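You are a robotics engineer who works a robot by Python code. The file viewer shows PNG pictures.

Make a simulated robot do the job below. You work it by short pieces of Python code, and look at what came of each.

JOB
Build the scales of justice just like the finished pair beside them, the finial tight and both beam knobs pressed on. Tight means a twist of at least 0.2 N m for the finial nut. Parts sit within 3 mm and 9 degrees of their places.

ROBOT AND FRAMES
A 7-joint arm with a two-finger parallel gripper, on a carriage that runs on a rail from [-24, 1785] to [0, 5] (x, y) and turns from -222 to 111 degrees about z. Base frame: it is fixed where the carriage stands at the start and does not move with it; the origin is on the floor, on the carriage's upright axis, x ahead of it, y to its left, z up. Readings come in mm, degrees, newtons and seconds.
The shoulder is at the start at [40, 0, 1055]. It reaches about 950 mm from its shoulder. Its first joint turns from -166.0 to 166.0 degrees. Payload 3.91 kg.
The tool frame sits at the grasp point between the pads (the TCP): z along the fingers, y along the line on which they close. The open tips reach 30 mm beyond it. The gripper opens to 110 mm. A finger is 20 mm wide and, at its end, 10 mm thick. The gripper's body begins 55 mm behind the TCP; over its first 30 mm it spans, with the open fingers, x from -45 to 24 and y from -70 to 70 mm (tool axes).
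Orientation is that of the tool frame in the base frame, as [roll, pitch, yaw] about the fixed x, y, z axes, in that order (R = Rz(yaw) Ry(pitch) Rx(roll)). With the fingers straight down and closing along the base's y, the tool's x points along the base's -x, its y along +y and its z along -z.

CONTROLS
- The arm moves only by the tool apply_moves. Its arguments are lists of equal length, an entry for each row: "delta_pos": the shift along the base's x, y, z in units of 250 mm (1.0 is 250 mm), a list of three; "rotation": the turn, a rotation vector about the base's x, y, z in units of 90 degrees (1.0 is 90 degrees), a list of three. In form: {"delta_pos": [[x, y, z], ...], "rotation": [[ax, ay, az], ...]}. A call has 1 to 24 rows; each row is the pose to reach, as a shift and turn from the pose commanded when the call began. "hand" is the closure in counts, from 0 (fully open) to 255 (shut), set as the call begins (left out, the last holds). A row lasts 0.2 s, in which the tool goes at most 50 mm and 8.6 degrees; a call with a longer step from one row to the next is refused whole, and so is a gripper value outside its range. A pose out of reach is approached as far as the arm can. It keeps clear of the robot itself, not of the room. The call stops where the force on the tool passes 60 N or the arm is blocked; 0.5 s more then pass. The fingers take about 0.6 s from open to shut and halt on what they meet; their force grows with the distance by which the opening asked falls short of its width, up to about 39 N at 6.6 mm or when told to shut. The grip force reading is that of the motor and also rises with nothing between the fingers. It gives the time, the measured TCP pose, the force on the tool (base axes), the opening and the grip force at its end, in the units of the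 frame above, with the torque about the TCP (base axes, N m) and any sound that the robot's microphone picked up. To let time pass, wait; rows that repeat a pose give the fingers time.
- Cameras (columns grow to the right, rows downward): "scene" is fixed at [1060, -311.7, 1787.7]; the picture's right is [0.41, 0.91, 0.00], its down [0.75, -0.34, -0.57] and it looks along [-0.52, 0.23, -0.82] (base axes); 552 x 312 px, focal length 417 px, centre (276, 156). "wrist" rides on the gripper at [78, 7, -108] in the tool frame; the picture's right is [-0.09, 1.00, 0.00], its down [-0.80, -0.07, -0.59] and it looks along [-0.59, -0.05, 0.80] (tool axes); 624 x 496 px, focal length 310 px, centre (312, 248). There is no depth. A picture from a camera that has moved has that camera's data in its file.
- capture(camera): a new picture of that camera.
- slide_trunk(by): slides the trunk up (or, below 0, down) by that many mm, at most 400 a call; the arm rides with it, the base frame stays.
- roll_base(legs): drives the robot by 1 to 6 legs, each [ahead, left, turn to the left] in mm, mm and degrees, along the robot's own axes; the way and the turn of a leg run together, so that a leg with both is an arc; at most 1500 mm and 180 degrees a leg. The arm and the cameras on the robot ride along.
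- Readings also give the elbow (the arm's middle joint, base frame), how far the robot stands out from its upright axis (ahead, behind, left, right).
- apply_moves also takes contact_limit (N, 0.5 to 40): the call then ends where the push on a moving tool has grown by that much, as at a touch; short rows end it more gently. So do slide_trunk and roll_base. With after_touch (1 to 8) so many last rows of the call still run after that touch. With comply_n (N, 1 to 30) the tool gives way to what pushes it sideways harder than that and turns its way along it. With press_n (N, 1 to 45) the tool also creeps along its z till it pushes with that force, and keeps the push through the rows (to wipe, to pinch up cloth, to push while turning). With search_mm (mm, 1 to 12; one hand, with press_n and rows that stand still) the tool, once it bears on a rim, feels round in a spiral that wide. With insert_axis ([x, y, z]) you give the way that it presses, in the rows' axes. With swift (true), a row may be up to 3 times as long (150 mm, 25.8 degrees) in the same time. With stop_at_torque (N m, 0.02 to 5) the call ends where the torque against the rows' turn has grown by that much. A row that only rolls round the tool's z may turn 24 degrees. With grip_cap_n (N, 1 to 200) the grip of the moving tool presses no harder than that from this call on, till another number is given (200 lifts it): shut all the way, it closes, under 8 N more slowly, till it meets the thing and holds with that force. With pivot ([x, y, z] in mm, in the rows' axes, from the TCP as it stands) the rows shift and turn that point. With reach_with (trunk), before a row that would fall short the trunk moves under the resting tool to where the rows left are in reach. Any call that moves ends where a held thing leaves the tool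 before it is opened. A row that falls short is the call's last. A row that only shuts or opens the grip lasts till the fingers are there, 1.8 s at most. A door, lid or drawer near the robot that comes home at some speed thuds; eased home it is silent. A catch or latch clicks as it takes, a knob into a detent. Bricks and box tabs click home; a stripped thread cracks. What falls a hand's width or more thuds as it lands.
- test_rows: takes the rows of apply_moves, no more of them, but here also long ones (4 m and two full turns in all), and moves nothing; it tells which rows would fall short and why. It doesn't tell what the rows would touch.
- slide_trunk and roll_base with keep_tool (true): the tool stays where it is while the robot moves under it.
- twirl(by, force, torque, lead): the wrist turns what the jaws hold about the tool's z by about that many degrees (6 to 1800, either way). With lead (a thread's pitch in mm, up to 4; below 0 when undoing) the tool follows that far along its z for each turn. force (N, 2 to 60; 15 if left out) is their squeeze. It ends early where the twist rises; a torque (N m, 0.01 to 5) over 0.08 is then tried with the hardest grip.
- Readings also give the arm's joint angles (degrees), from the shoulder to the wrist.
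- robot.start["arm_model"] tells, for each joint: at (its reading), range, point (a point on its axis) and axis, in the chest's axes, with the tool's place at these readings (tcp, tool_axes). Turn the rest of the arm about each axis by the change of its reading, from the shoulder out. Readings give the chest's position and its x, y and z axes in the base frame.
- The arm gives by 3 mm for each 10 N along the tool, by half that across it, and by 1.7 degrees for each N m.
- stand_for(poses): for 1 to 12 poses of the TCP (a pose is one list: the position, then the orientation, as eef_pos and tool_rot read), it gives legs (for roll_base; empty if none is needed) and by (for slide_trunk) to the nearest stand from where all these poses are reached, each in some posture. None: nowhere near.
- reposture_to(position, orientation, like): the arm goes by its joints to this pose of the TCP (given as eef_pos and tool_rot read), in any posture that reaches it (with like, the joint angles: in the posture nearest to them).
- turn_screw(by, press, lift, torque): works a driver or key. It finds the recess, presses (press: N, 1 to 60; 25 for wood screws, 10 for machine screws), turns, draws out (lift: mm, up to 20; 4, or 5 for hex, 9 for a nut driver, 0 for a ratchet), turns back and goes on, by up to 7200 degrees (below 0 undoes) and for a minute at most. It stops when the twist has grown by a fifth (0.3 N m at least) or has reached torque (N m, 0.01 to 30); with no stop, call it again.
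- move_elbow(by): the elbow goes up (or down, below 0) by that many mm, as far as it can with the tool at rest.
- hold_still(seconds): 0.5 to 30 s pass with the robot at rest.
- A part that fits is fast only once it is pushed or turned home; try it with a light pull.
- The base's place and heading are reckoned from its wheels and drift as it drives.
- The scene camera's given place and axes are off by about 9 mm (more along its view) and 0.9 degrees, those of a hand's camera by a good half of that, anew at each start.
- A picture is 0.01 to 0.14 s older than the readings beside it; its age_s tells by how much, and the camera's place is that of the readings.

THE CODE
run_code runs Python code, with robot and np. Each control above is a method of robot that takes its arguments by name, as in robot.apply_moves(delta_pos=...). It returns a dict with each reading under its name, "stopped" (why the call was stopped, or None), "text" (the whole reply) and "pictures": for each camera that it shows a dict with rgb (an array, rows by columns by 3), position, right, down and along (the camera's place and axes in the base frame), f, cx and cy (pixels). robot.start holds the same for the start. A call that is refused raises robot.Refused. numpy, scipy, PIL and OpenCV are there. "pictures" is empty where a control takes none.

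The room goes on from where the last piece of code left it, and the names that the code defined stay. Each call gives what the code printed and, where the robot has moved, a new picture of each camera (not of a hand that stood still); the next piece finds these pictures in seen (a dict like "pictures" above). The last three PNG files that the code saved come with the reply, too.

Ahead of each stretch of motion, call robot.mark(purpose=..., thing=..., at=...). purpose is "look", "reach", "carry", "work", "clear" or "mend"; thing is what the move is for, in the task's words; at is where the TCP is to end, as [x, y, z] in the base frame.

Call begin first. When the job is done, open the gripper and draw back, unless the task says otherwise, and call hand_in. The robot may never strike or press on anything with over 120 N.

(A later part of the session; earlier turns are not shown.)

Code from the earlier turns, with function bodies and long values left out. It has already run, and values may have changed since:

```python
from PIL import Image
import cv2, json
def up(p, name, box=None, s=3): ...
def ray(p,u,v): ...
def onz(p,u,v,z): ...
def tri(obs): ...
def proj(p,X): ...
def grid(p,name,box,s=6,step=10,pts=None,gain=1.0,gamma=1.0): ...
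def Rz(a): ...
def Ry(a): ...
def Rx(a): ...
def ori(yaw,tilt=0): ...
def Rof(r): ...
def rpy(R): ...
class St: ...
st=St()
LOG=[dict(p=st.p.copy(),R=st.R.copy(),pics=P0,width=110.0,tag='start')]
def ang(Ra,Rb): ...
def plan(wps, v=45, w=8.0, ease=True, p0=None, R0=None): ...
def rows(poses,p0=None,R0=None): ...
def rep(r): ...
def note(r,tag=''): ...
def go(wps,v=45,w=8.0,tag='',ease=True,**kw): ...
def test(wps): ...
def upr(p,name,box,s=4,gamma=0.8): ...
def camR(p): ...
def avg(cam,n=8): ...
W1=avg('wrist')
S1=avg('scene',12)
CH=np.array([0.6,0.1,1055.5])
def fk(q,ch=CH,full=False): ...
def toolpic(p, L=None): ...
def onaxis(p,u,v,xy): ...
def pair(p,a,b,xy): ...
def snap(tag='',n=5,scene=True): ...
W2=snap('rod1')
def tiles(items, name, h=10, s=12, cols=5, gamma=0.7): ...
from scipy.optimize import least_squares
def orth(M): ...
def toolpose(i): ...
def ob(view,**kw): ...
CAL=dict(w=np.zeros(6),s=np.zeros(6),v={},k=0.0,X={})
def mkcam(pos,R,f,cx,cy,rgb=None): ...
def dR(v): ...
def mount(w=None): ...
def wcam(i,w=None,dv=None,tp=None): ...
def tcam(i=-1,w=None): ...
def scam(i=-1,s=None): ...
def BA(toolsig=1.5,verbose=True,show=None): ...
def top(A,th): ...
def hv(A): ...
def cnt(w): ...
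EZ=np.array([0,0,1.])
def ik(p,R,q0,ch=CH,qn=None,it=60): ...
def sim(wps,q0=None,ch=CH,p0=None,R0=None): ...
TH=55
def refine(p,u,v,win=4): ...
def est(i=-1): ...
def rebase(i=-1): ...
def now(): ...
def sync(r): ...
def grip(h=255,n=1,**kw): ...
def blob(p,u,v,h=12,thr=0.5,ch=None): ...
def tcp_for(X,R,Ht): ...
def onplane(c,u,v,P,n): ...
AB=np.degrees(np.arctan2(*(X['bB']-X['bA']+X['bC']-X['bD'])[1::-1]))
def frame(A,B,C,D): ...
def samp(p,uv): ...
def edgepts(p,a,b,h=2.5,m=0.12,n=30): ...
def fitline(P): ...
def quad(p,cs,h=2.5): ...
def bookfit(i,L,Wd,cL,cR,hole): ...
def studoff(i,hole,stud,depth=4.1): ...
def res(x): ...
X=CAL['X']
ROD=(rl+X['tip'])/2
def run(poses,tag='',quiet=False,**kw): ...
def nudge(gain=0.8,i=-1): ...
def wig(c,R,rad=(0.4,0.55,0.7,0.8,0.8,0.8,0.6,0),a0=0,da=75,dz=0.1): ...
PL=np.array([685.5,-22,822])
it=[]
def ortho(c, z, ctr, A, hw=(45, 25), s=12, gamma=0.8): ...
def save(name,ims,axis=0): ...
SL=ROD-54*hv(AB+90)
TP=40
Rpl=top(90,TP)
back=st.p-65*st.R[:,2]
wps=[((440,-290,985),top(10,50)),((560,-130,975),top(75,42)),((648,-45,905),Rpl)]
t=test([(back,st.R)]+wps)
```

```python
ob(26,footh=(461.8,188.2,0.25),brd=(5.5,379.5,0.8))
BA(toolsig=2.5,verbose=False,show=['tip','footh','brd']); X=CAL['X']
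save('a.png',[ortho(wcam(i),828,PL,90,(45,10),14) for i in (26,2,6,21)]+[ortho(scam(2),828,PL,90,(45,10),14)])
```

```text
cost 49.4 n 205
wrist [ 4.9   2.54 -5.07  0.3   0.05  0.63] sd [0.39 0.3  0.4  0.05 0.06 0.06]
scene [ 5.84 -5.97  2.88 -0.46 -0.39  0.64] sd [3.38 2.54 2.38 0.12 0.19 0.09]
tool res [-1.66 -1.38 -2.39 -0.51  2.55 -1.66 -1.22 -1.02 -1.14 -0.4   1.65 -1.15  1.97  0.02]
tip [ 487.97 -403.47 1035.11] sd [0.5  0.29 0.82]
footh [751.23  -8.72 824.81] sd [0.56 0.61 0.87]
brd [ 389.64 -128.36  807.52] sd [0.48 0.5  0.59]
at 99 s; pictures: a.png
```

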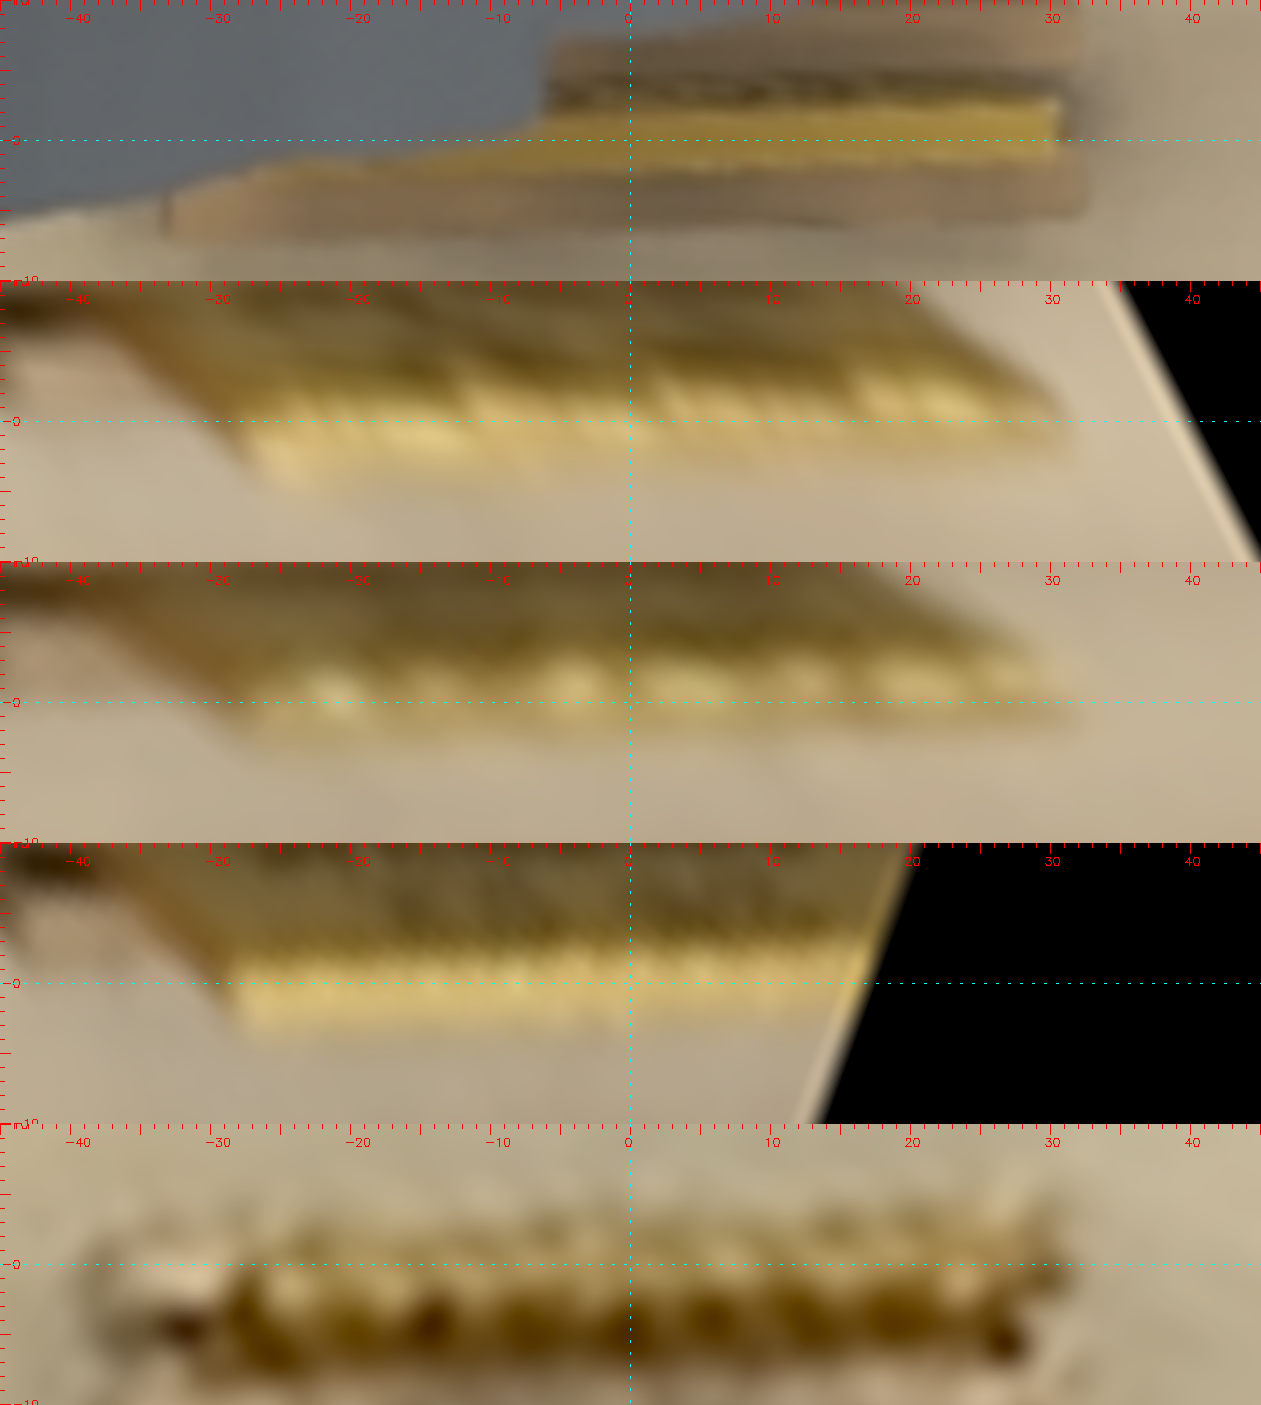

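```python
Ap=91.7; Rpl=top(Ap,TP); PLc=np.array([685.55,-20.9,828])
nudge(0.5)
gp=PLc*[1,1,0]-13*hv(Ap)+EZ*846.3
r=go([(gp+EZ*26,Rpl),(gp+EZ*5,Rpl)],v=26,quiet=True)
r=run([(gp+EZ*z,Rpl) for z in (2.5,0.3)],contact_limit=4)
W27=snap('plate open',n=3,scene=False)
save('a.png',[ortho(wcam(27),828,PLc,Ap,(45,15),14)])
```

```text
frame shift [-0.14 -0.93 -0.09] [-0.04 -0.03  0.  ]
t 100.6 pos [687.1, -31.8, 846.9] rot [-179.9, -39.8, 91.5] F [-0.4, 0.2, -0.1] T [0.03, 0.01, 0.01] w 24.0 ff 0.1 stopped None
   q [7.4, 64.8, -13.5, 62.5, 52.3, 76.3, 50.0] elbow [394.9, -55.7, 1186.1] trunk [-501.0, 89.0] {"joints allow a turn about the tool's z of": [120.0, -270.0]}
   cmd [685.94 -33.89 846.6 ] err [0.31 2.04 0.15] rot err 0.25
snap 27 plate open cam in tool [  77.42    5.02 -110.18] fk [685.4  -31.91 846.59]
at 101 s; pictures: scene, wrist, a.png
```

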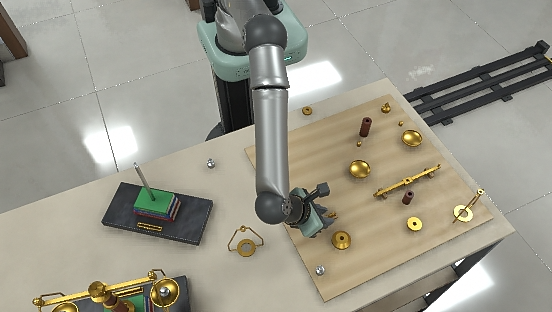

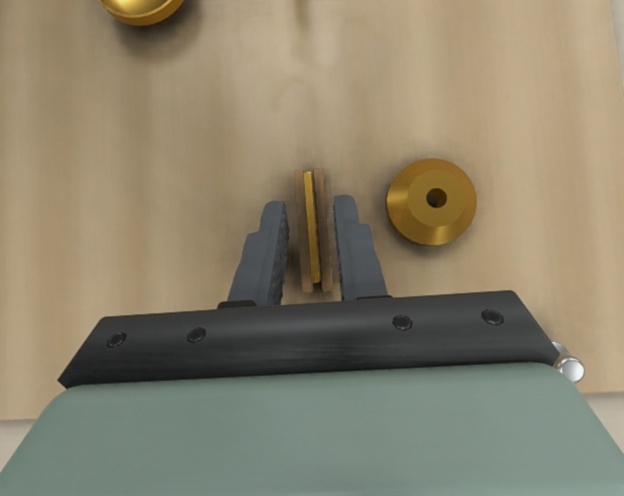

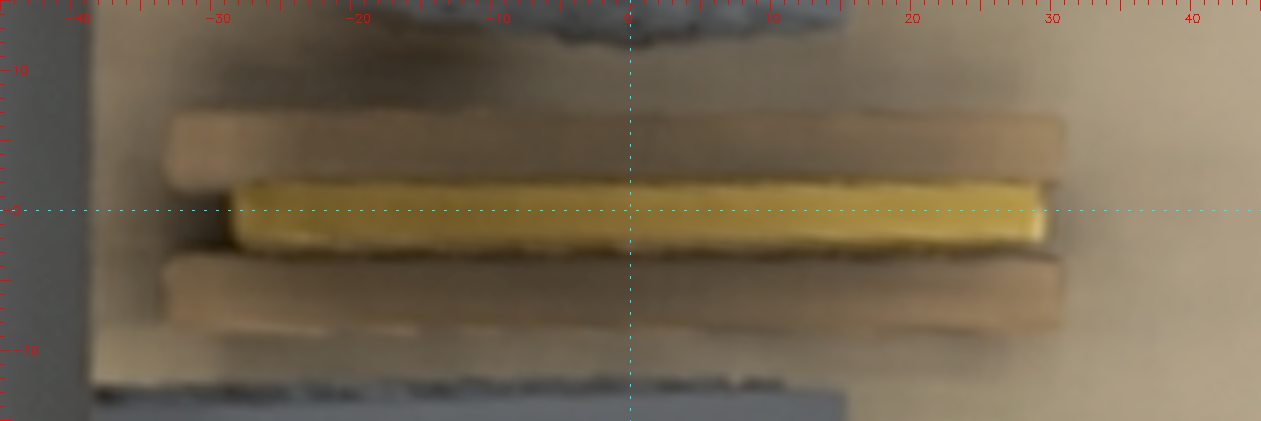

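```python
r=grip(255)
W28=snap('plate held',n=3,scene=False)
p28,R28=est(28); p27,R27=est(27)
PT_=R27.T@(PLc+0.65*hv(Ap)-p27); PT_[1]=-0.3; print('plate top centre in tool',PT_)
A3=AB+180; Rs=top(A3,TP)
ROD=np.array([487.9,-403.5,1035.3]); SL=(ROD-54.4*hv(AB+90))*[1,1,0]+EZ*827.5
overS=tcp_for(SL+EZ*(20+10),Rs,PT_)
robot.mark(purpose='carry',thing='name plate',at=tcp_for(SL+EZ*14,Rs,PT_).round().tolist())
wps=[(st.p+EZ*14,Rpl),(st.p+EZ*50+[-10,-10,0],Rpl),((600,-105,955),top(130,TP)),((540,-200,970),top(185,TP)),((572,-365,925),top(228,TP)),(overS+EZ*14,Rs),(overS,Rs)]
sim(wps); t=test(wps)
if 'every row' in t['text']:
    r=go(wps)
    W29=snap('plate over')
    save('a.png',[ortho(wcam(28),828,PLc,Ap,(45,12),14),ortho(wcam(29),827.5,SL,A3,(45,12),14),ortho(wcam(29),857.5,SL,A3,(45,12),14)])
```

```text
t 101.2 pos [687.0, -31.8, 846.8] rot [-179.9, -39.8, 91.5] F [-0.3, 0.6, -0.5] T [0.02, 0.01, 0.01] w 2.4 ff 39.1 stopped None
   q [7.4, 64.8, -13.5, 62.5, 52.3, 76.2, 50.0] elbow [394.9, -55.7, 1186.1] trunk [-501.0, 89.0] {'mean force': [-0.14, -0.12, 0.12], "joints allow a turn about the tool's z of": [120.0, -270.0]}
   cmd [685.94 -33.89 846.6 ] err [0.4  1.96 0.02] rot err 0.25
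snap 28 plate held cam in tool [  77.42    5.02 -110.18] fk [685.67 -32.08 846.45]
plate top centre in tool [-3.03 -0.3  22.54]
[686. -34. 861.] q [10. 63. -9. 63. 48. 76. 52.] err 0.0 elbow [ 390.  -65. 1194.] wrist [ 690. -166. 1018.]
[676. -44. 897.] q [12. 58. -7. 66. 45. 76. 53.] err 0.0 elbow [ 376.  -74. 1222.] wrist [ 680. -176. 1054.]
[ 600. -105.  955.] q [16. 56. -3. 60. 22. 99. 28.] err 0.0 elbow [ 363.  -96. 1236.] wrist [ 685. -206. 1112.]
[ 540. -200.  970.] q [ 17.  52.  -0.  66. -14. 100. -19.] err 0.0 elbow [ 349.  -92. 1261.] wrist [ 671. -188. 1127.]
[ 572. -365.  925.] q [ 23.  58.  -1.  61. -38.  79. -58.] err 0.0 elbow [ 355. -134. 1225.] wrist [ 660. -267. 1082.]
[ 539. -426.  891.] q [ 28.  58.  -1.  67. -42.  68. -61.] err 0.0 elbow [ 342. -164. 1224.] wrist [ 617. -319. 1048.]
[ 539. -426.  877.] q [ 29.  59.  -1.  67. -43.  67. -60.] err 0.0 elbow [ 345. -166. 1217.] wrist [ 617. -319. 1034.]
every row is in reach
t 106.1 pos [537.0, -423.7, 876.1] rot [-179.9, -39.9, -126.3] F [-0.4, -0.6, 0.2] T [0.0, 0.0, -0.02] w 2.4 ff 38.4 stopped None
   q [21.0, 60.0, -14.8, 67.7, -30.6, 62.2, -66.2] elbow [361.3, -131.8, 1216.7] trunk [-501.0, 89.0] {"joints allow a turn about the tool's z of": [280.0, -120.0]}
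   cmd [ 538.73 -425.67  876.71] err [-2.29  1.94  0.02] rot err 0.13
snap 29 plate over cam in tool [  78.91    6.11 -109.61] fk [ 535.87 -423.76  877.37]
at 106 s; pictures: scene, wrist, a.png
```

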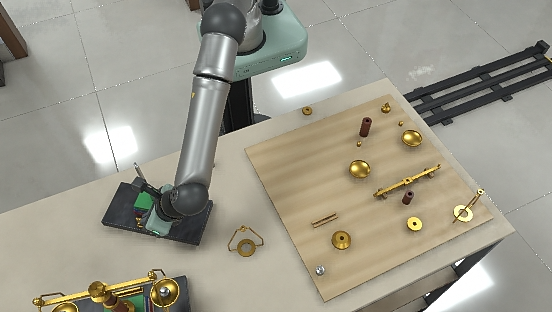

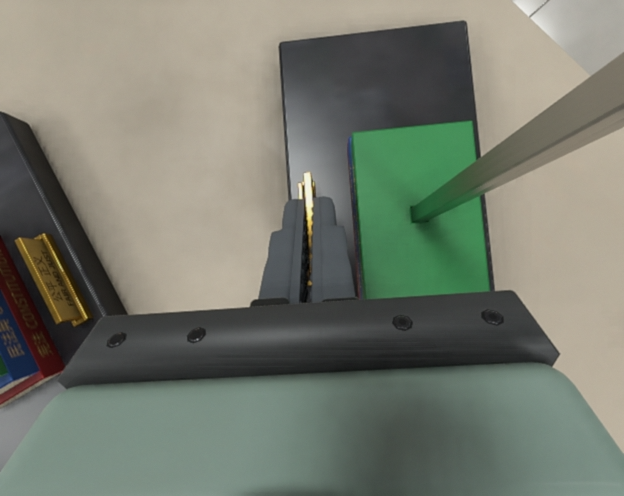

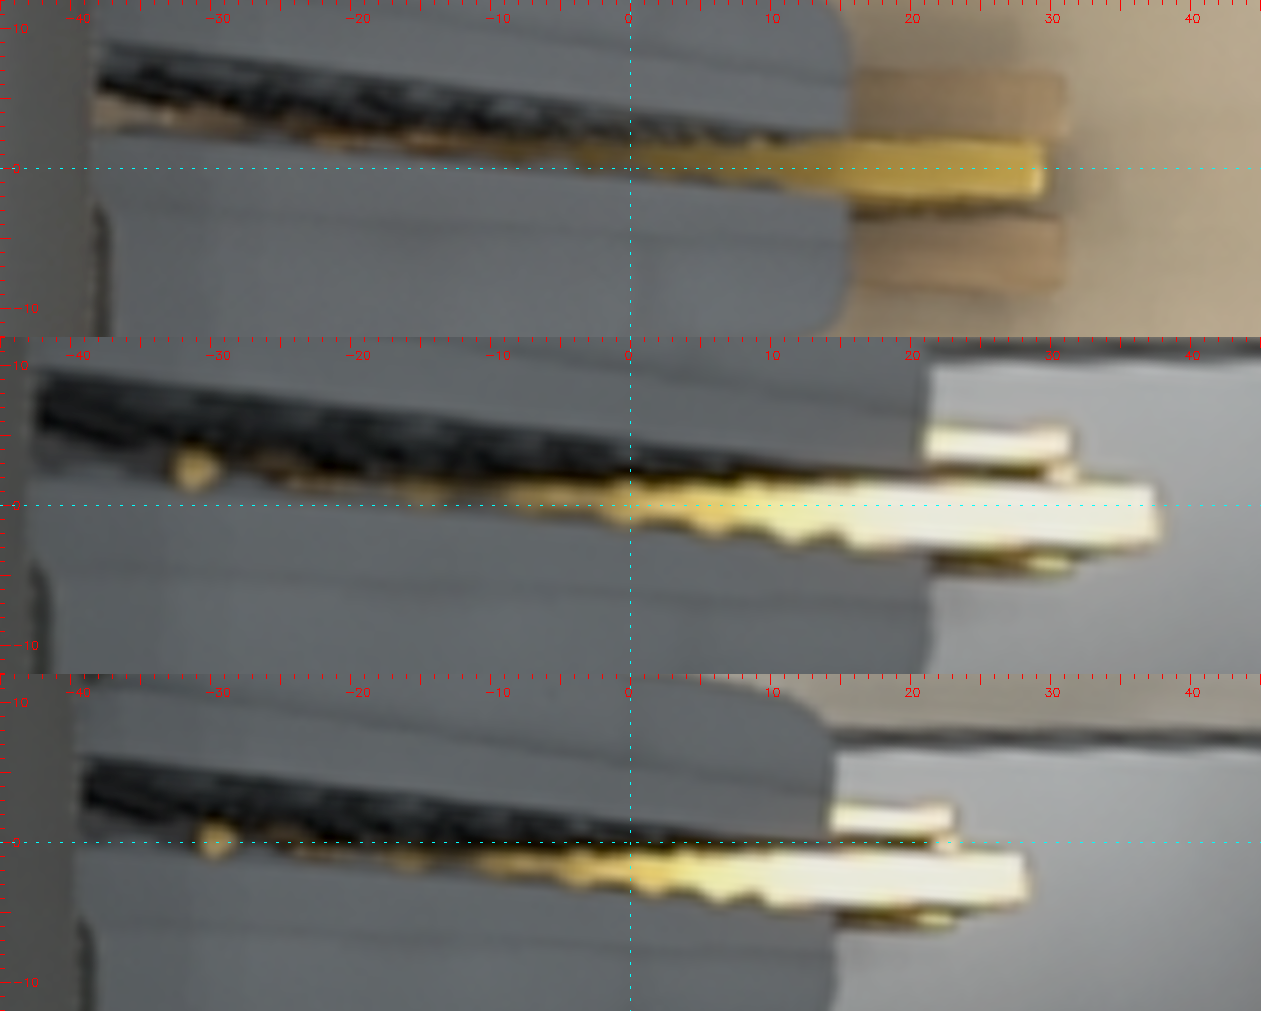

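```python
p29,R29=est(29)
SL2=SL+0.35*hv(A3+90)-0.45*hv(A3)
cur=SL+(-2.6)*hv(A3+90)+(-0.6)*hv(A3); d=(SL2-cur)*[1,1,0]; print(d)
st.p=st.p-d*0.9; c0=st.p+d*0.9
zr=c0-EZ*10   # plate bottom at the rim
ps=[(c0-EZ*z,Rs) for z in (1,3,5.5,7.5,9,10,11,12,13.5,15,16,17,18,19)]
r=run(ps,contact_limit=3)
W30=snap('plate in',n=3)
p,R=est(); top_=p+R@PT_; print('plate top',top_)
save('a.png',[ortho(wcam(30),827.5,SL,A3,(45,12),14),ortho(wcam(30),top_[2],SL,A3,(45,12),14)])
```

```text
[ 2.29 -1.87  0.  ]
t 108.9 pos [541.0, -425.4, 862.7] rot [-179.9, -39.9, -126.4] F [-1.1, 0.2, -1.5] T [-0.02, -0.01, 0.01] w 2.4 ff 39.0 stopped stopped in row 12: the force on the tool changed by as much as was asked; the commanded pose now lies on the row's line, as far along as the tool got
   q [21.3, 61.9, -14.7, 66.2, -30.5, 62.0, -65.9] elbow [364.3, -136.1, 1202.9] trunk [-501.0, 89.0] {"joints allow a turn about the tool's z of": [280.0, -120.0], 'stopped in row 12': "the force on the tool changed by as much as was asked; the commanded pose now lies on the row's line, as far along as the tool got"}
   cmd [ 538.73 -425.67  863.16] err [ 0.94 -0.28  0.  ] rot err 0.15
snap 30 plate in cam in tool [  80.07    6.59 -107.74] fk [ 538.32 -426.51  863.63]
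plate top [ 533.03 -436.23  844.14]
at 109 s; pictures: scene, wrist, a.png
```

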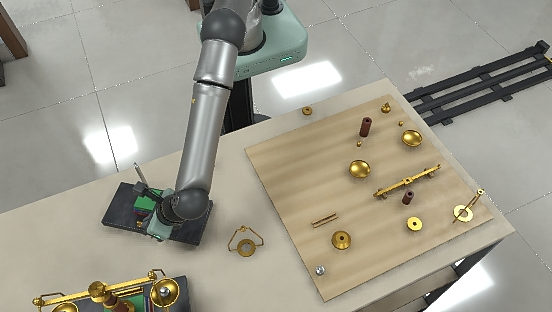

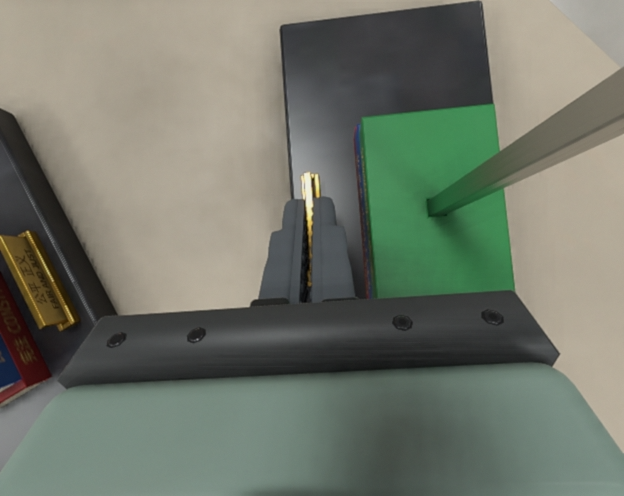

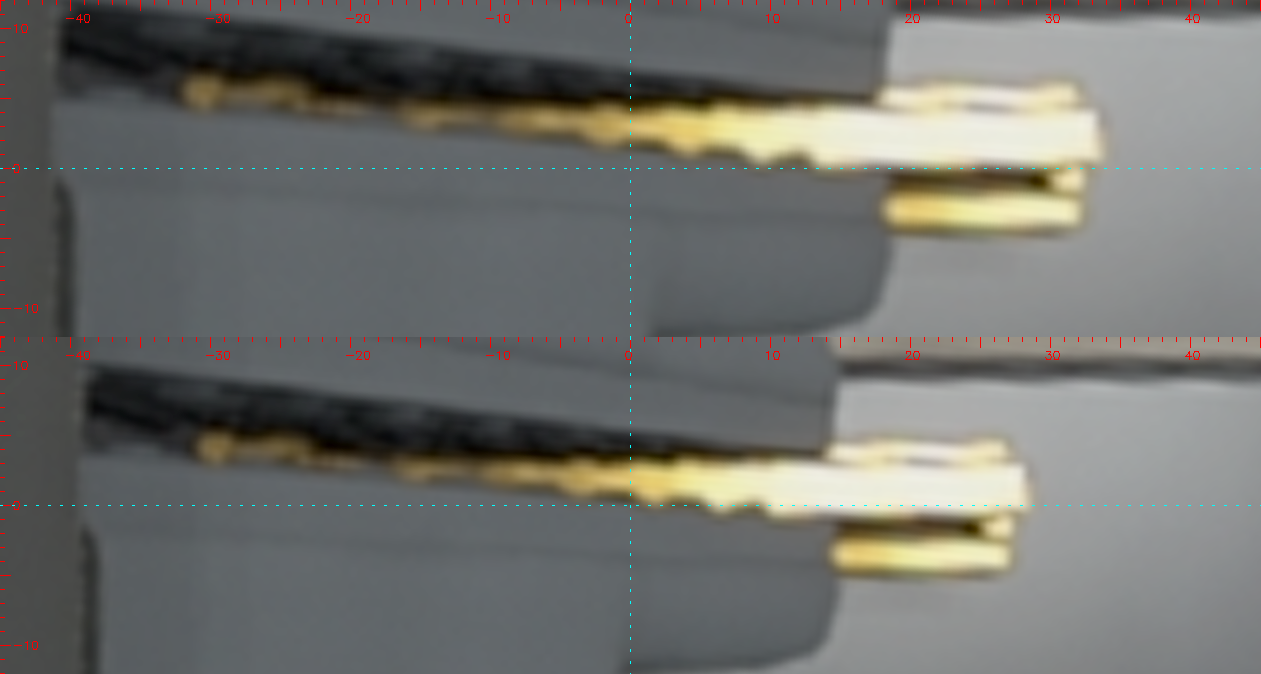

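```python
grid(W30,'a.png',(0,215,110,345),s=8,gamma=0.7)
grid(W1,'b.png',(265,10,350,55),s=12,gamma=0.7)
mp=np.array([672,-519,835.])
it=[(LOG[i]['pics']['wrist'],*proj(wcam(i),mp),'%d'%i) for i in (24,21,17,6)]+[(W30,309,180,'own'),(LOG[30]['pics']['scene'],150,226,'scene')]
tiles(it,'c.png',h=36,s=7,cols=3)
```

```text
at 109 s; pictures: a.png, b.png, c.png
```

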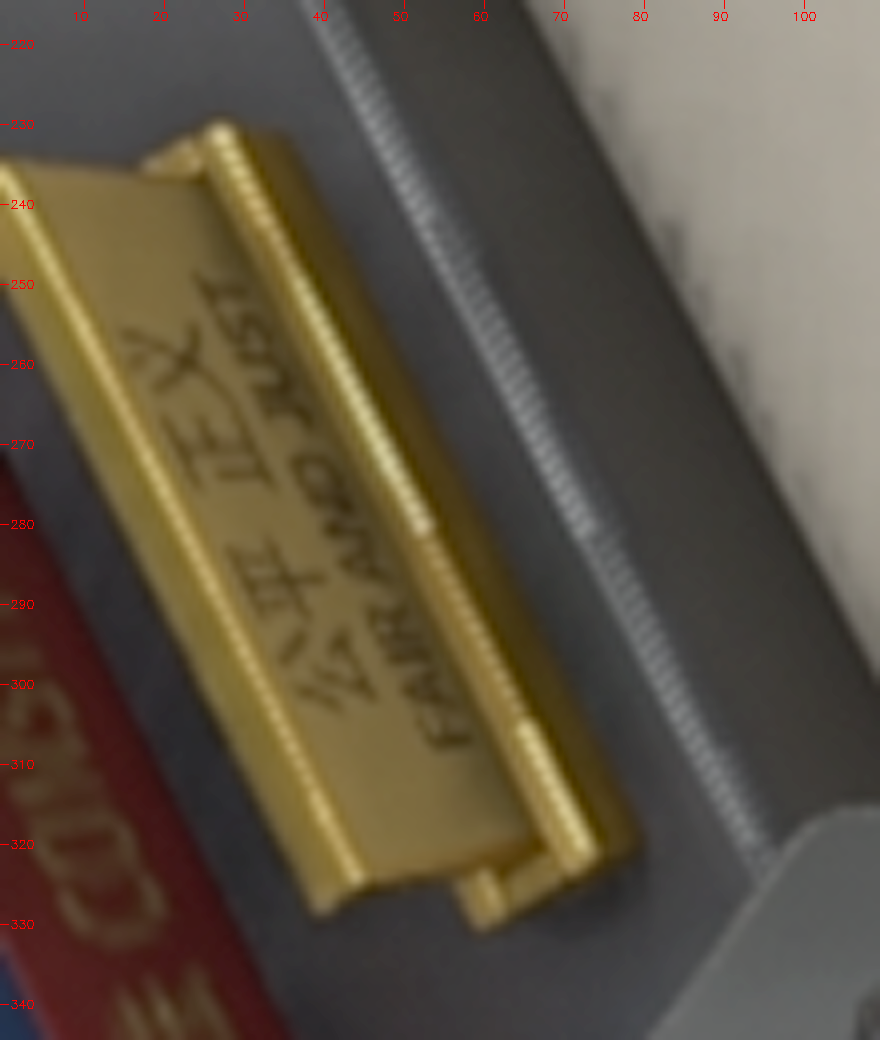

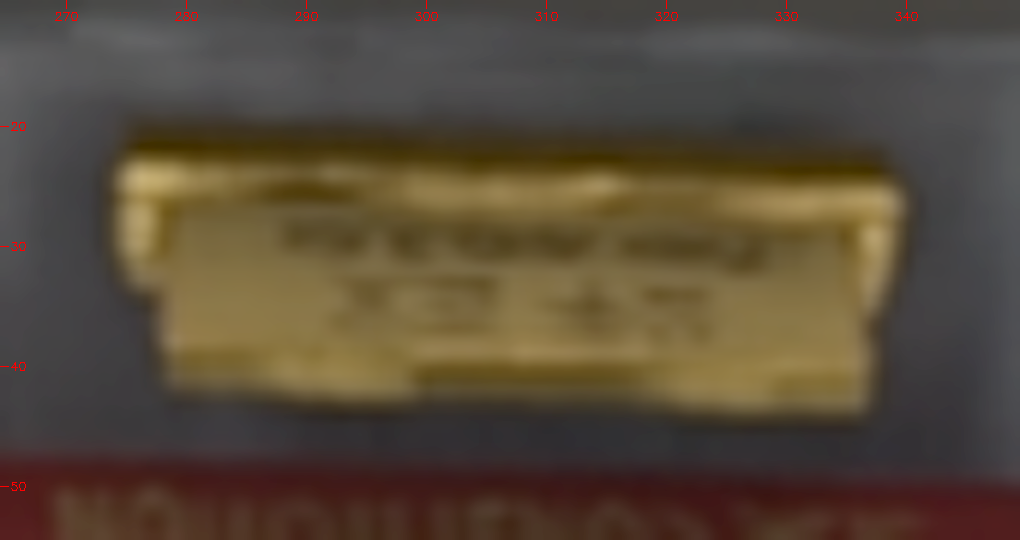

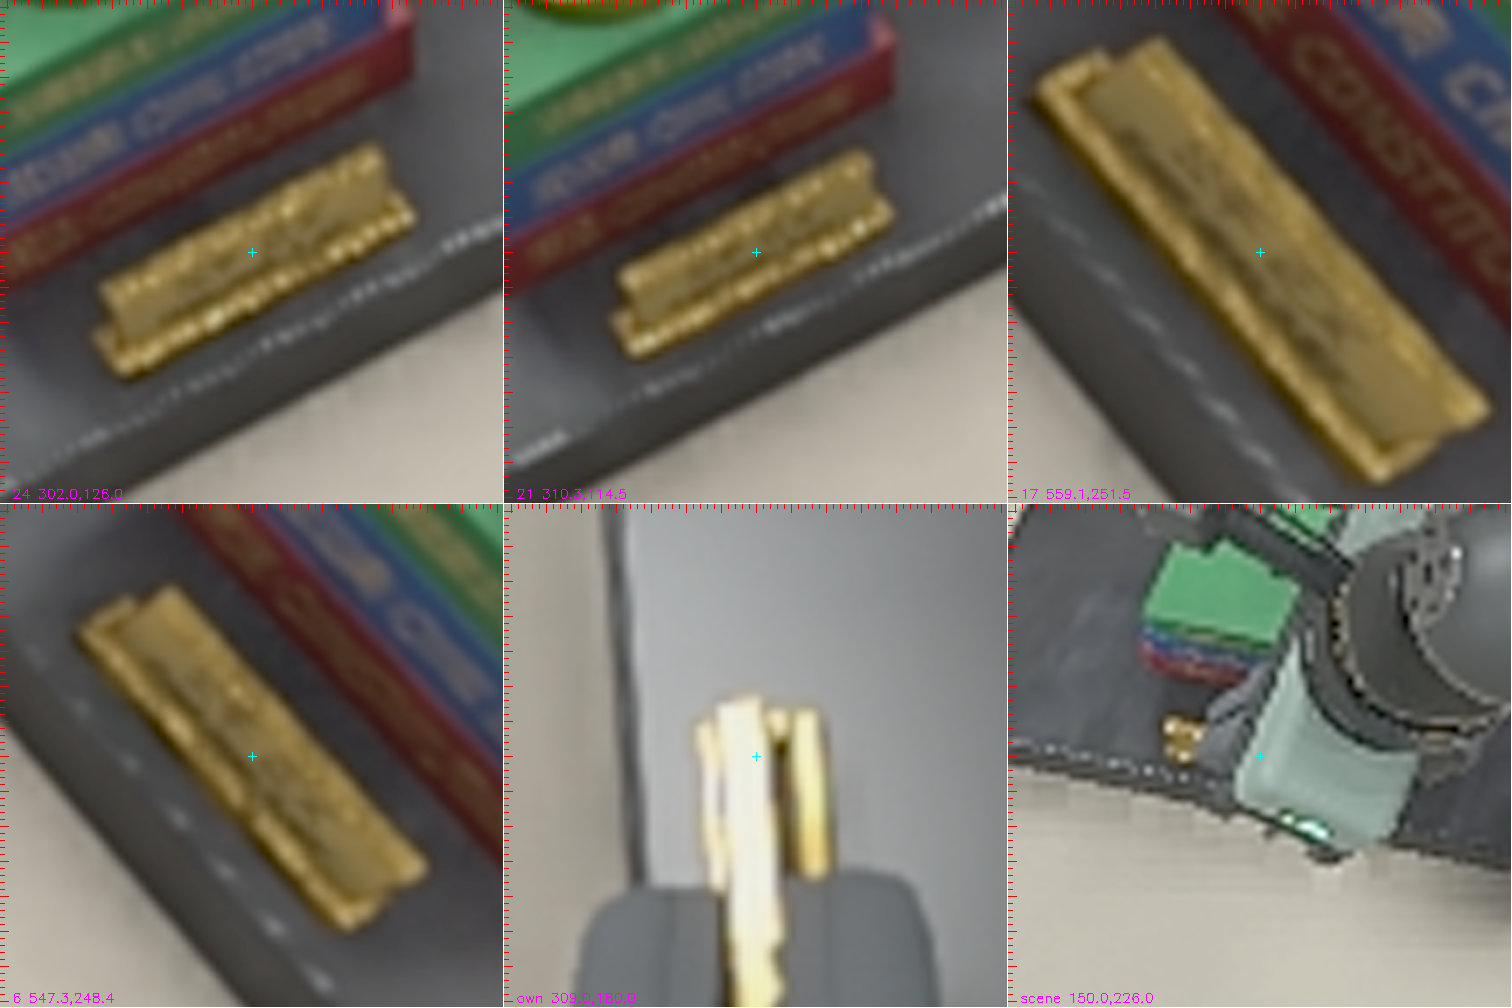

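```python
c=wcam(30)
b=onz(c,80.5,320.7,821.4); t=onaxis(c,74.6,322.3,b[:2]); print('rim',b,t)
b2=onz(c,35.5,231.3,821.4); t2=onaxis(c,28,229.7,b2[:2]); print('rim2',b2,t2,np.linalg.norm(b2-b))
print('plate top',tri([(c,39.5,329),(wcam(1),336.8,43.8),(wcam(17),544.3,220.7),(wcam(6),535.3,224.2)]))
print('rim front corner',tri([(c,74.6,322.3),(wcam(1),339.8,25.3),(wcam(17),527.3,227.5),(wcam(6),522,230.8)]))
print('m1', X['m1'])
```

```text
rim [ 676.63 -487.7   821.4 ] [ 676.72 -487.54  825.79]
rim2 [ 665.44 -550.73  821.4 ] [ 665.11 -551.04  826.29] 64.0174763996991
plate top (array([ 679.99, -489.97,  843.82]), [0.1, 0.5, 0.5, 0.5])
rim front corner (array([ 673.21, -486.19,  829.36]), [0.6, 0.3, 0.2, 0.9])
m1 [ 684.49 -389.93  821.15]
at 109 s; pictures: none, as the robot has not moved
```

```python
Af=285; Rf=top(Af,TH); FT=np.array([751.2,-8.7,824.6])
gf=FT*[1,1,0]-18.1*hv(Af)+EZ*(807.8+25.4+1.3)
back=st.p-55*st.R[:,2]
wps=[((590,-300,975),top(245,45)),((690,-90,965),top(275,TH)),(gf+EZ*55-15*hv(Af),Rf)]
sim([(back,st.R)]+wps+[(gf,Rf)]); t=test([(back,st.R)]+wps+[(gf,Rf)])
if 'every row' in t['text']:
    robot.mark(purpose='clear',thing='name plate',at=back.round().tolist())
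    grip(cnt(11),quiet=True)
    r=go([(back,st.R)],v=28,quiet=True)
    robot.mark(purpose='reach',thing='brass foot of the column',at=gf.round().tolist())
    r=go([((578,-372,945),st.R)]+wps,hand=cnt(11))
    W31=snap('foot pre')
    save('a.png',[ortho(wcam(31),824.6,FT,Af,(30,30),10),ortho(wcam(31),814,FT,Af,(30,30),10)],1)
    grid(LOG[31]['pics']['scene'],'s.png',(90,150,230,260),s=8,gamma=0.7)
```

```text
[ 560. -397.  905.] q [ 21.  58. -10.  65. -34.  68. -65.] err 0.0 elbow [ 358. -128. 1225.] wrist [ 638. -291. 1062.]
[ 590. -300.  975.] q [ 13.  48.  -4.  74. -44.  72. -62.] err 0.0 elbow [ 341.  -72. 1280.] wrist [ 651. -169. 1120.]
[690. -90. 965.] q [ -7.  52.  -1.  73. -59.  72. -59.] err 0.0 elbow [ 361.   41. 1259.] wrist [ 675.   77. 1083.]
[743.  23. 889.] q [-15.  66.   1.  57. -60.  72. -61.] err 0.0 elbow [ 391.   96. 1174.] wrist [ 699.  186. 1007.]
[747.   9. 834.] q [-14.  72.   0.  55. -61.  70. -59.] err 0.0 elbow [ 402.   93. 1137.] wrist [703. 171. 952.]
every row is in reach
t 113.4 pos [744.4, 24.8, 889.3] rot [-180.0, -55.0, -75.5] F [0.0, -0.6, 0.1] T [0.01, 0.02, 0.0] w 10.5 ff 0.1 stopped None
   q [-20.1, 67.4, -9.6, 55.7, -50.4, 69.2, -64.2] elbow [385.7, 121.1, 1166.7] trunk [-501.0, 89.0] {"joints allow a turn about the tool's z of": [270.0, -110.0]}
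   cmd [742.63  23.27 889.5 ] err [1.3  1.52 0.16] rot err 0.50
snap 31 foot pre cam in tool [  77.57    7.77 -107.84] fk [743.47  24.78 890.01]
at 113 s; pictures: scene, wrist, a.png, s.png
```

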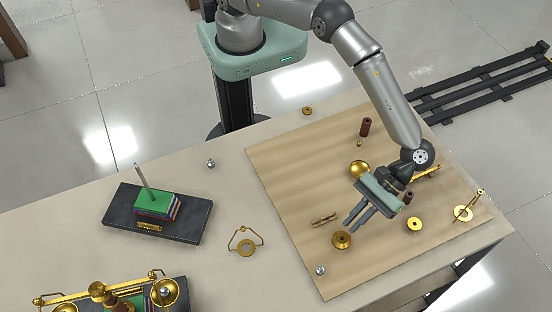

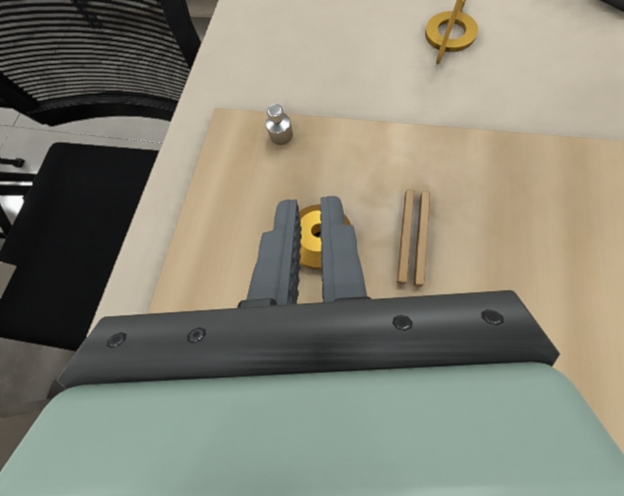

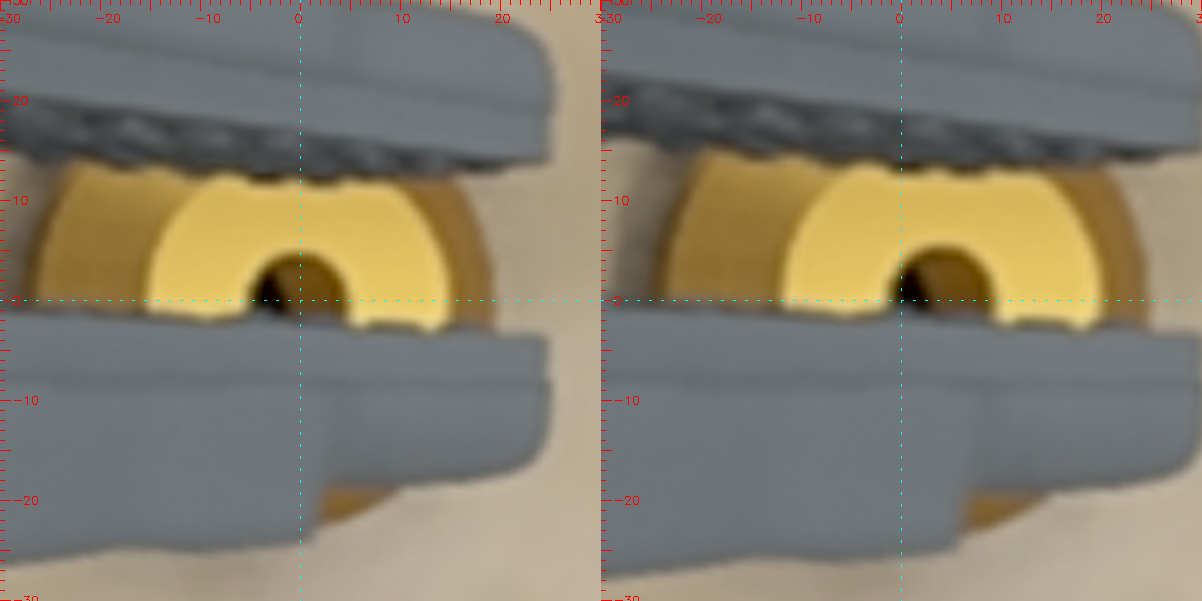

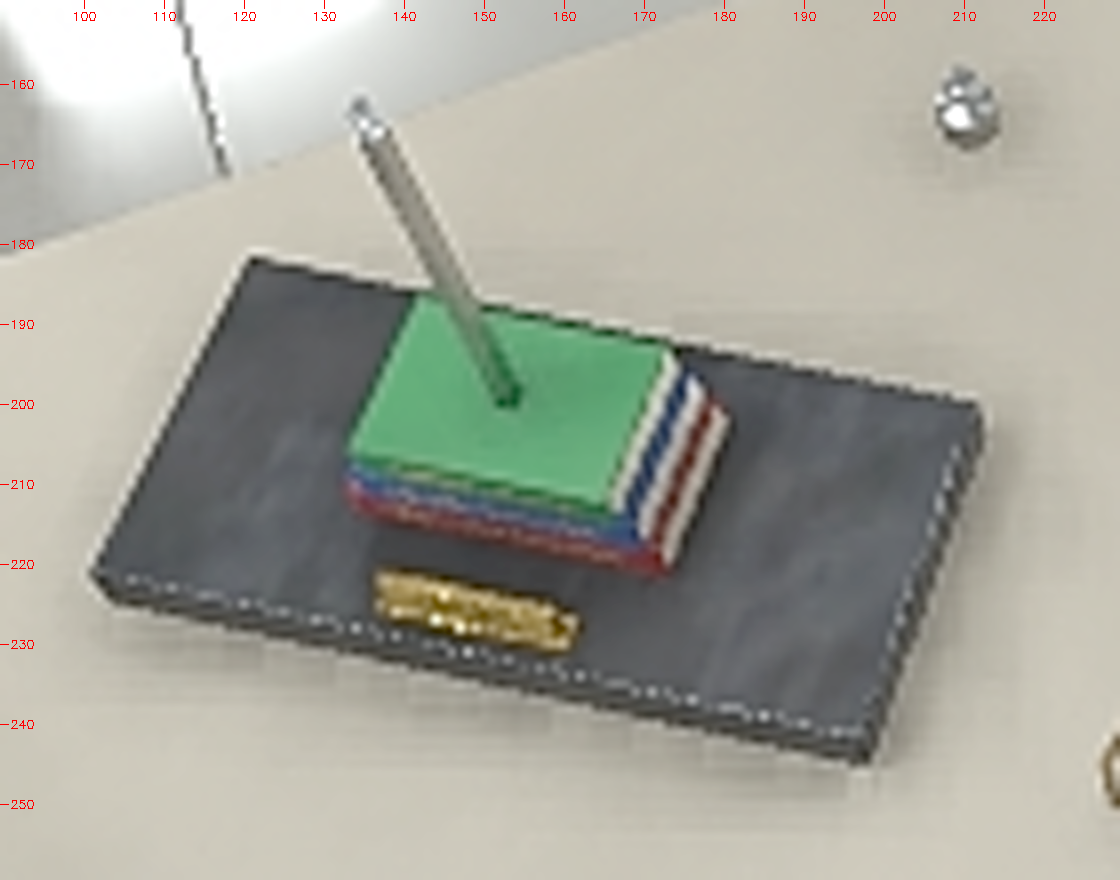

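```python
nudge(0.6)
r=go([(gf+EZ*30,Rf)],v=12,ease=False,hand=cnt(62),quiet=True) if False else None
ps=plan([(gf+EZ*32,Rf)],v=9,ease=False); ps+=plan([(gf+EZ*4,Rf)],v=14,p0=ps[-1][0],R0=Rf)
r=run(ps,hand=cnt(62))
W32=snap('foot near',n=2,scene=False)
p,R=est(); h=onz(wcam(32),*blob(W32,*proj(wcam(32),FT),h=14)[0],FT[2]); print('hole',h,'tcp-gf',p-gf, 'fwd',(h-p)@hv(Af),'left',(h-p)@hv(Af+90))
save('a.png',[ortho(wcam(32),824.6,FT,Af,(30,30),10),ortho(wcam(32),814.5,FT,Af,(30,30),10)],1)
```

```text
frame shift [ 0.72  0.9  -0.07] [ 0.01 -0.01 -0.28]
t 115.1 pos [746.9, 6.9, 836.8] rot [-179.9, -54.9, -74.9] F [-0.6, -0.1, 0.0] T [-0.01, 0.05, -0.02] w 62.4 ff 0.0 stopped None
   q [-19.0, 72.1, -10.3, 55.0, -51.2, 65.4, -61.8] elbow [391.6, 116.0, 1138.5] trunk [-501.0, 89.0] {"joints allow a turn about the tool's z of": [270.0, -110.0]}
   cmd [746.52   8.78 838.5 ] err [-0.26 -1.3  -1.  ] rot err 0.22
snap 32 foot near cam in tool [  79.55    7.77 -109.95] fk [745.61   8.07 838.2 ]
hole [751.42  -7.72 824.6 ] tcp-gf [-0.35 -1.28  3.55] fwd 16.06309949780021 left 1.1368920740840458
at 115 s; pictures: scene, wrist, a.png
```

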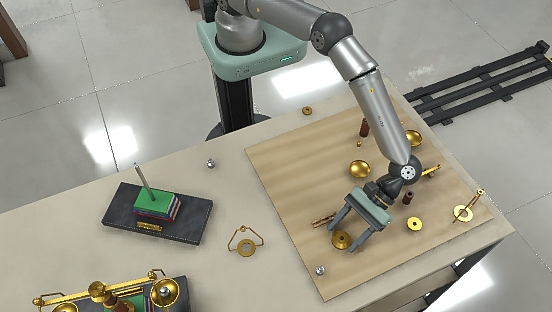

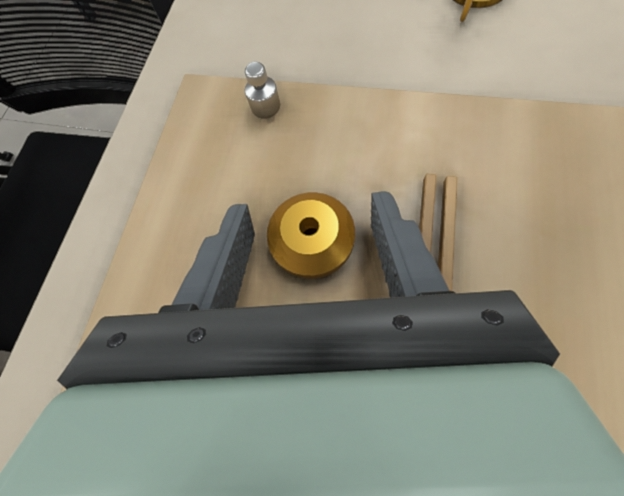

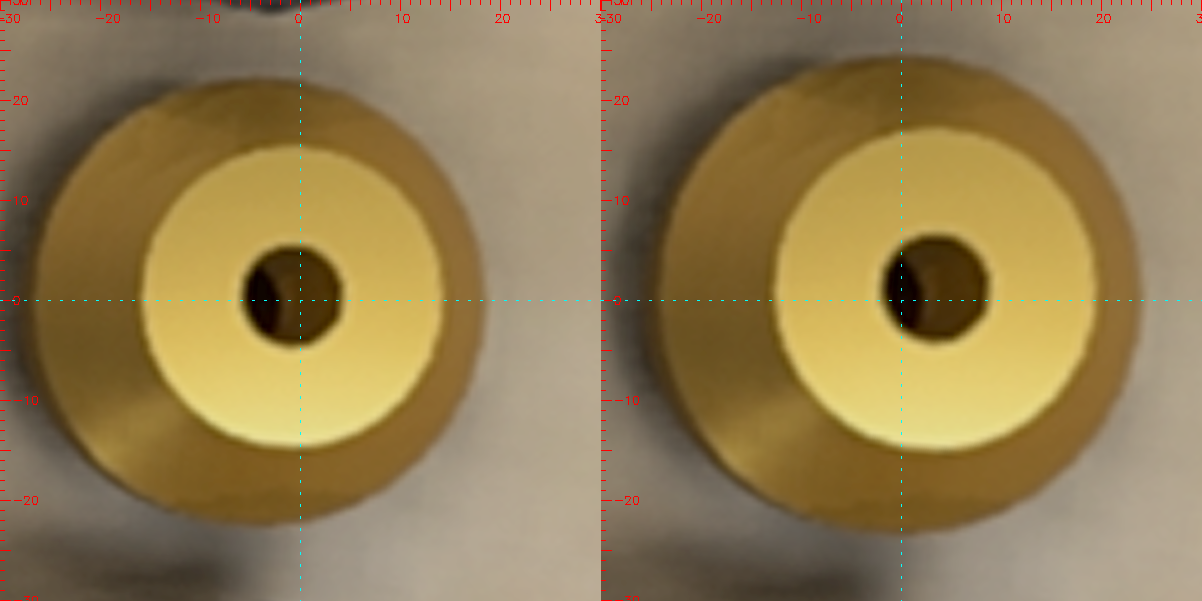

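```python
c0=st.p-1.6*hv(Af)+0.8*hv(Af+90)
r=run([(c0-EZ*z,Rf) for z in (1.5,3.0)],contact_limit=3,quiet=True); print(r['stopped'],now())
r=grip(255)
W33=snap('foot held',n=3,scene=False)
def circ(c,z,ctr,rad,h=2.0,n=48,arc=(0,360)):
    # fit a level circle of about this radius to the picture's edges
    ctr=np.r_[ctr[:2],z].astype(float)
    for _ in range(3):
        a=np.linspace(*arc,n,endpoint=False); D=np.array([hv(t) for t in a]); ss=np.arange(-h,h+.01,0.1)
        I=samp(c,proj(c,ctr+D[:,None,:]*(rad+ss)[None,:,None]))
        d=I[:,-3:].mean(1)-I[:,:3].mean(1); f=np.einsum('ijk,ik->ij',I-I[:,:3].mean(1)[:,None],d)/(d*d).sum(1)[:,None]
        P=[]
        for k in range(n):
            j=np.where((f[k,:-1]<0.5)&(f[k,1:]>=0.5))[0]
            if len(j) and np.linalg.norm(d[k])>15: j=j[np.argmin(abs(ss[j]))]; P.append((ctr+D[k]*(rad+ss[j]+0.1*(0.5-f[k,j])/(f[k,j+1]-f[k,j])))[:2])
        P=np.array(P); s=least_squares(lambda x:np.linalg.norm(P-x[:2],axis=1)-x[2],[*ctr[:2],rad],loss='cauchy',f_scale=0.2)
        ctr[:2]=s.x[:2]; rad=s.x[2]
    return ctr,rad,len(P),float(np.median(abs(s.fun)))
p,R=est(); cc=circ(wcam(33),FT[2],FT,15); ch_=circ(wcam(33),FT[2],cc[0],5,h=1.5); print(cc,ch_)
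HT=R.T@(cc[0]-p); print('HT',HT,'fwd',(cc[0]-p)@hv(Af),'tcp z',p[2])
```

```text
None [747.26   8.84 836.34]
t 116.9 pos [746.8, 9.9, 834.5] rot [-179.9, -55.1, -74.9] F [0.3, 0.4, -0.4] T [-0.02, 0.04, -0.03] w 44.0 ff 39.0 stopped None
   q [-19.1, 72.6, -10.3, 54.3, -51.2, 65.7, -61.8] elbow [393.8, 115.1, 1134.2] trunk [-501.0, 89.0] {'mean force': [-0.04, 0.15, 0.13], "joints allow a turn about the tool's z of": [270.0, -110.0]}
   cmd [746.87  10.54 835.5 ] err [-0.15 -0.65 -0.01] rot err 0.22
snap 33 foot held cam in tool [  79.14    6.68 -107.49] fk [746.64   9.87 836.48]
(array([752.76, -11.7 , 824.6 ]), np.float64(15.048458681602687), 48, 0.029968230354650238) (array([752.85, -11.78, 824.6 ]), np.float64(5.078523752651004), 48, 0.03866117228604349)
HT [ 3.74 -0.04 24.23] fwd 22.01517410327296 tcp z 835.3885569873264
at 117 s; pictures: scene, wrist
```

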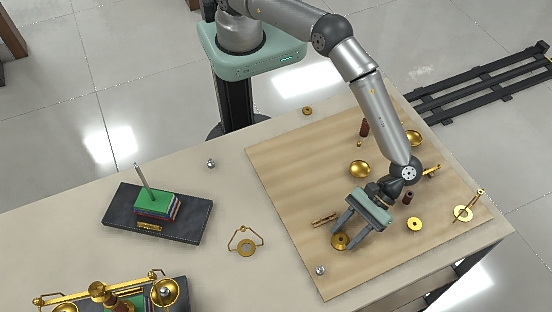

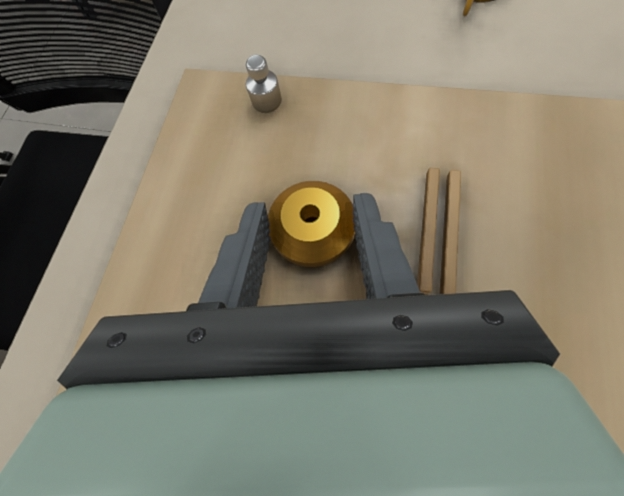

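```python
robot.mark(purpose='mend',thing='brass foot of the column',at=(st.p+6*hv(Af)-EZ*1.5).round().tolist())
grip(cnt(55),quiet=True)
c0=st.p+6.0*hv(Af)
ps=[(st.p+3*hv(Af),Rf),(c0,Rf)]+[(c0-EZ*z,Rf) for z in (1,2,3,4,5)]+[(c0-EZ*4.3,Rf)]
r=run(ps,contact_limit=2.5,after_touch=1)
W34=snap('foot open2',n=2,scene=False)
p,R=est(); cc=circ(wcam(34),FT[2],cc[0],15); print(cc,'fwd',(cc[0]-p)@hv(Af),'left',(cc[0]-p)@hv(Af+90),'z',p[2])
```

```text
t 119.5 pos [749.6, 4.9, 832.7] rot [-180.0, -55.1, -74.9] F [-0.4, 0.1, -0.4] T [0.0, 0.01, -0.01] w 55.0 ff 0.0 stopped None
   q [-18.6, 73.0, -10.4, 53.8, -51.2, 65.4, -62.1] elbow [399.0, 113.4, 1130.7] trunk [-502.0, 88.0] {"joints allow a turn about the tool's z of": [270.0, -110.0], 'a touch in row 6; it went on from row 8': ''}
   cmd [749.21   4.56 833.55] err [0. 0. 0.] rot err 0.05
snap 34 foot open2 cam in tool [  79.07    7.68 -107.06] fk [748.83   4.22 834.41]
(array([752.72, -11.11, 824.6 ]), np.float64(15.000109966088292), 48, 0.03706656918892559) fwd 15.697872685928333 left -0.6482311941097717 z 833.3696284710749
at 120 s; pictures: scene, wrist
```

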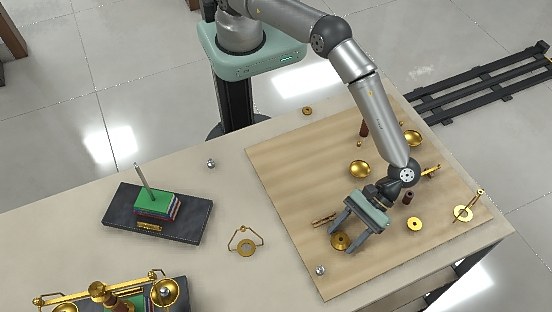

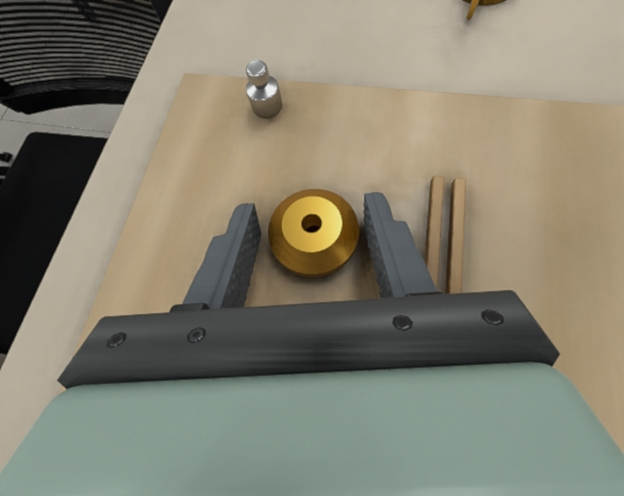

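```python
r=grip(255,grip_cap_n=25)
W35=snap('foot held2',n=3,scene=False)
p,R=est(); cc=circ(wcam(35),FT[2],cc[0],15); print(cc,'fwd',(cc[0]-p)@hv(Af),'left',(cc[0]-p)@hv(Af+90),'z',p[2])
HT=R.T@(cc[0]-p); print(HT)
save('a.png',[ortho(wcam(34),824.6,cc[0],Af,(32,32),10),ortho(wcam(35),824.6,cc[0],Af,(32,32),10)],1)
```

```text
t 120.3 pos [749.6, 4.9, 832.7] rot [-179.9, -55.1, -74.9] F [0.2, 1.0, -0.5] T [-0.02, -0.03, 0.02] w 43.6 ff 23.1 stopped None
   q [-18.6, 73.0, -10.4, 53.9, -51.2, 65.4, -62.1] elbow [399.0, 113.4, 1130.7] trunk [-502.0, 88.0] {'mean force': [0.02, -0.2, 0.1], "joints allow a turn about the tool's z of": [270.0, -110.0]}
   cmd [749.21   4.56 833.55] err [-0.26 -0.12 -0.27] rot err 0.06
snap 35 foot held2 cam in tool [  79.13    7.59 -107.15] fk [748.3    3.98 833.87]
(array([753.25, -10.93, 824.6 ]), np.float64(14.989312325479505), 48, 0.03392097634403779) fwd 15.641835752650529 left 0.12744167701010764 z 833.2248609477923
[ 1.88 -0.07 17.76]
at 120 s; pictures: scene, wrist, a.png
```

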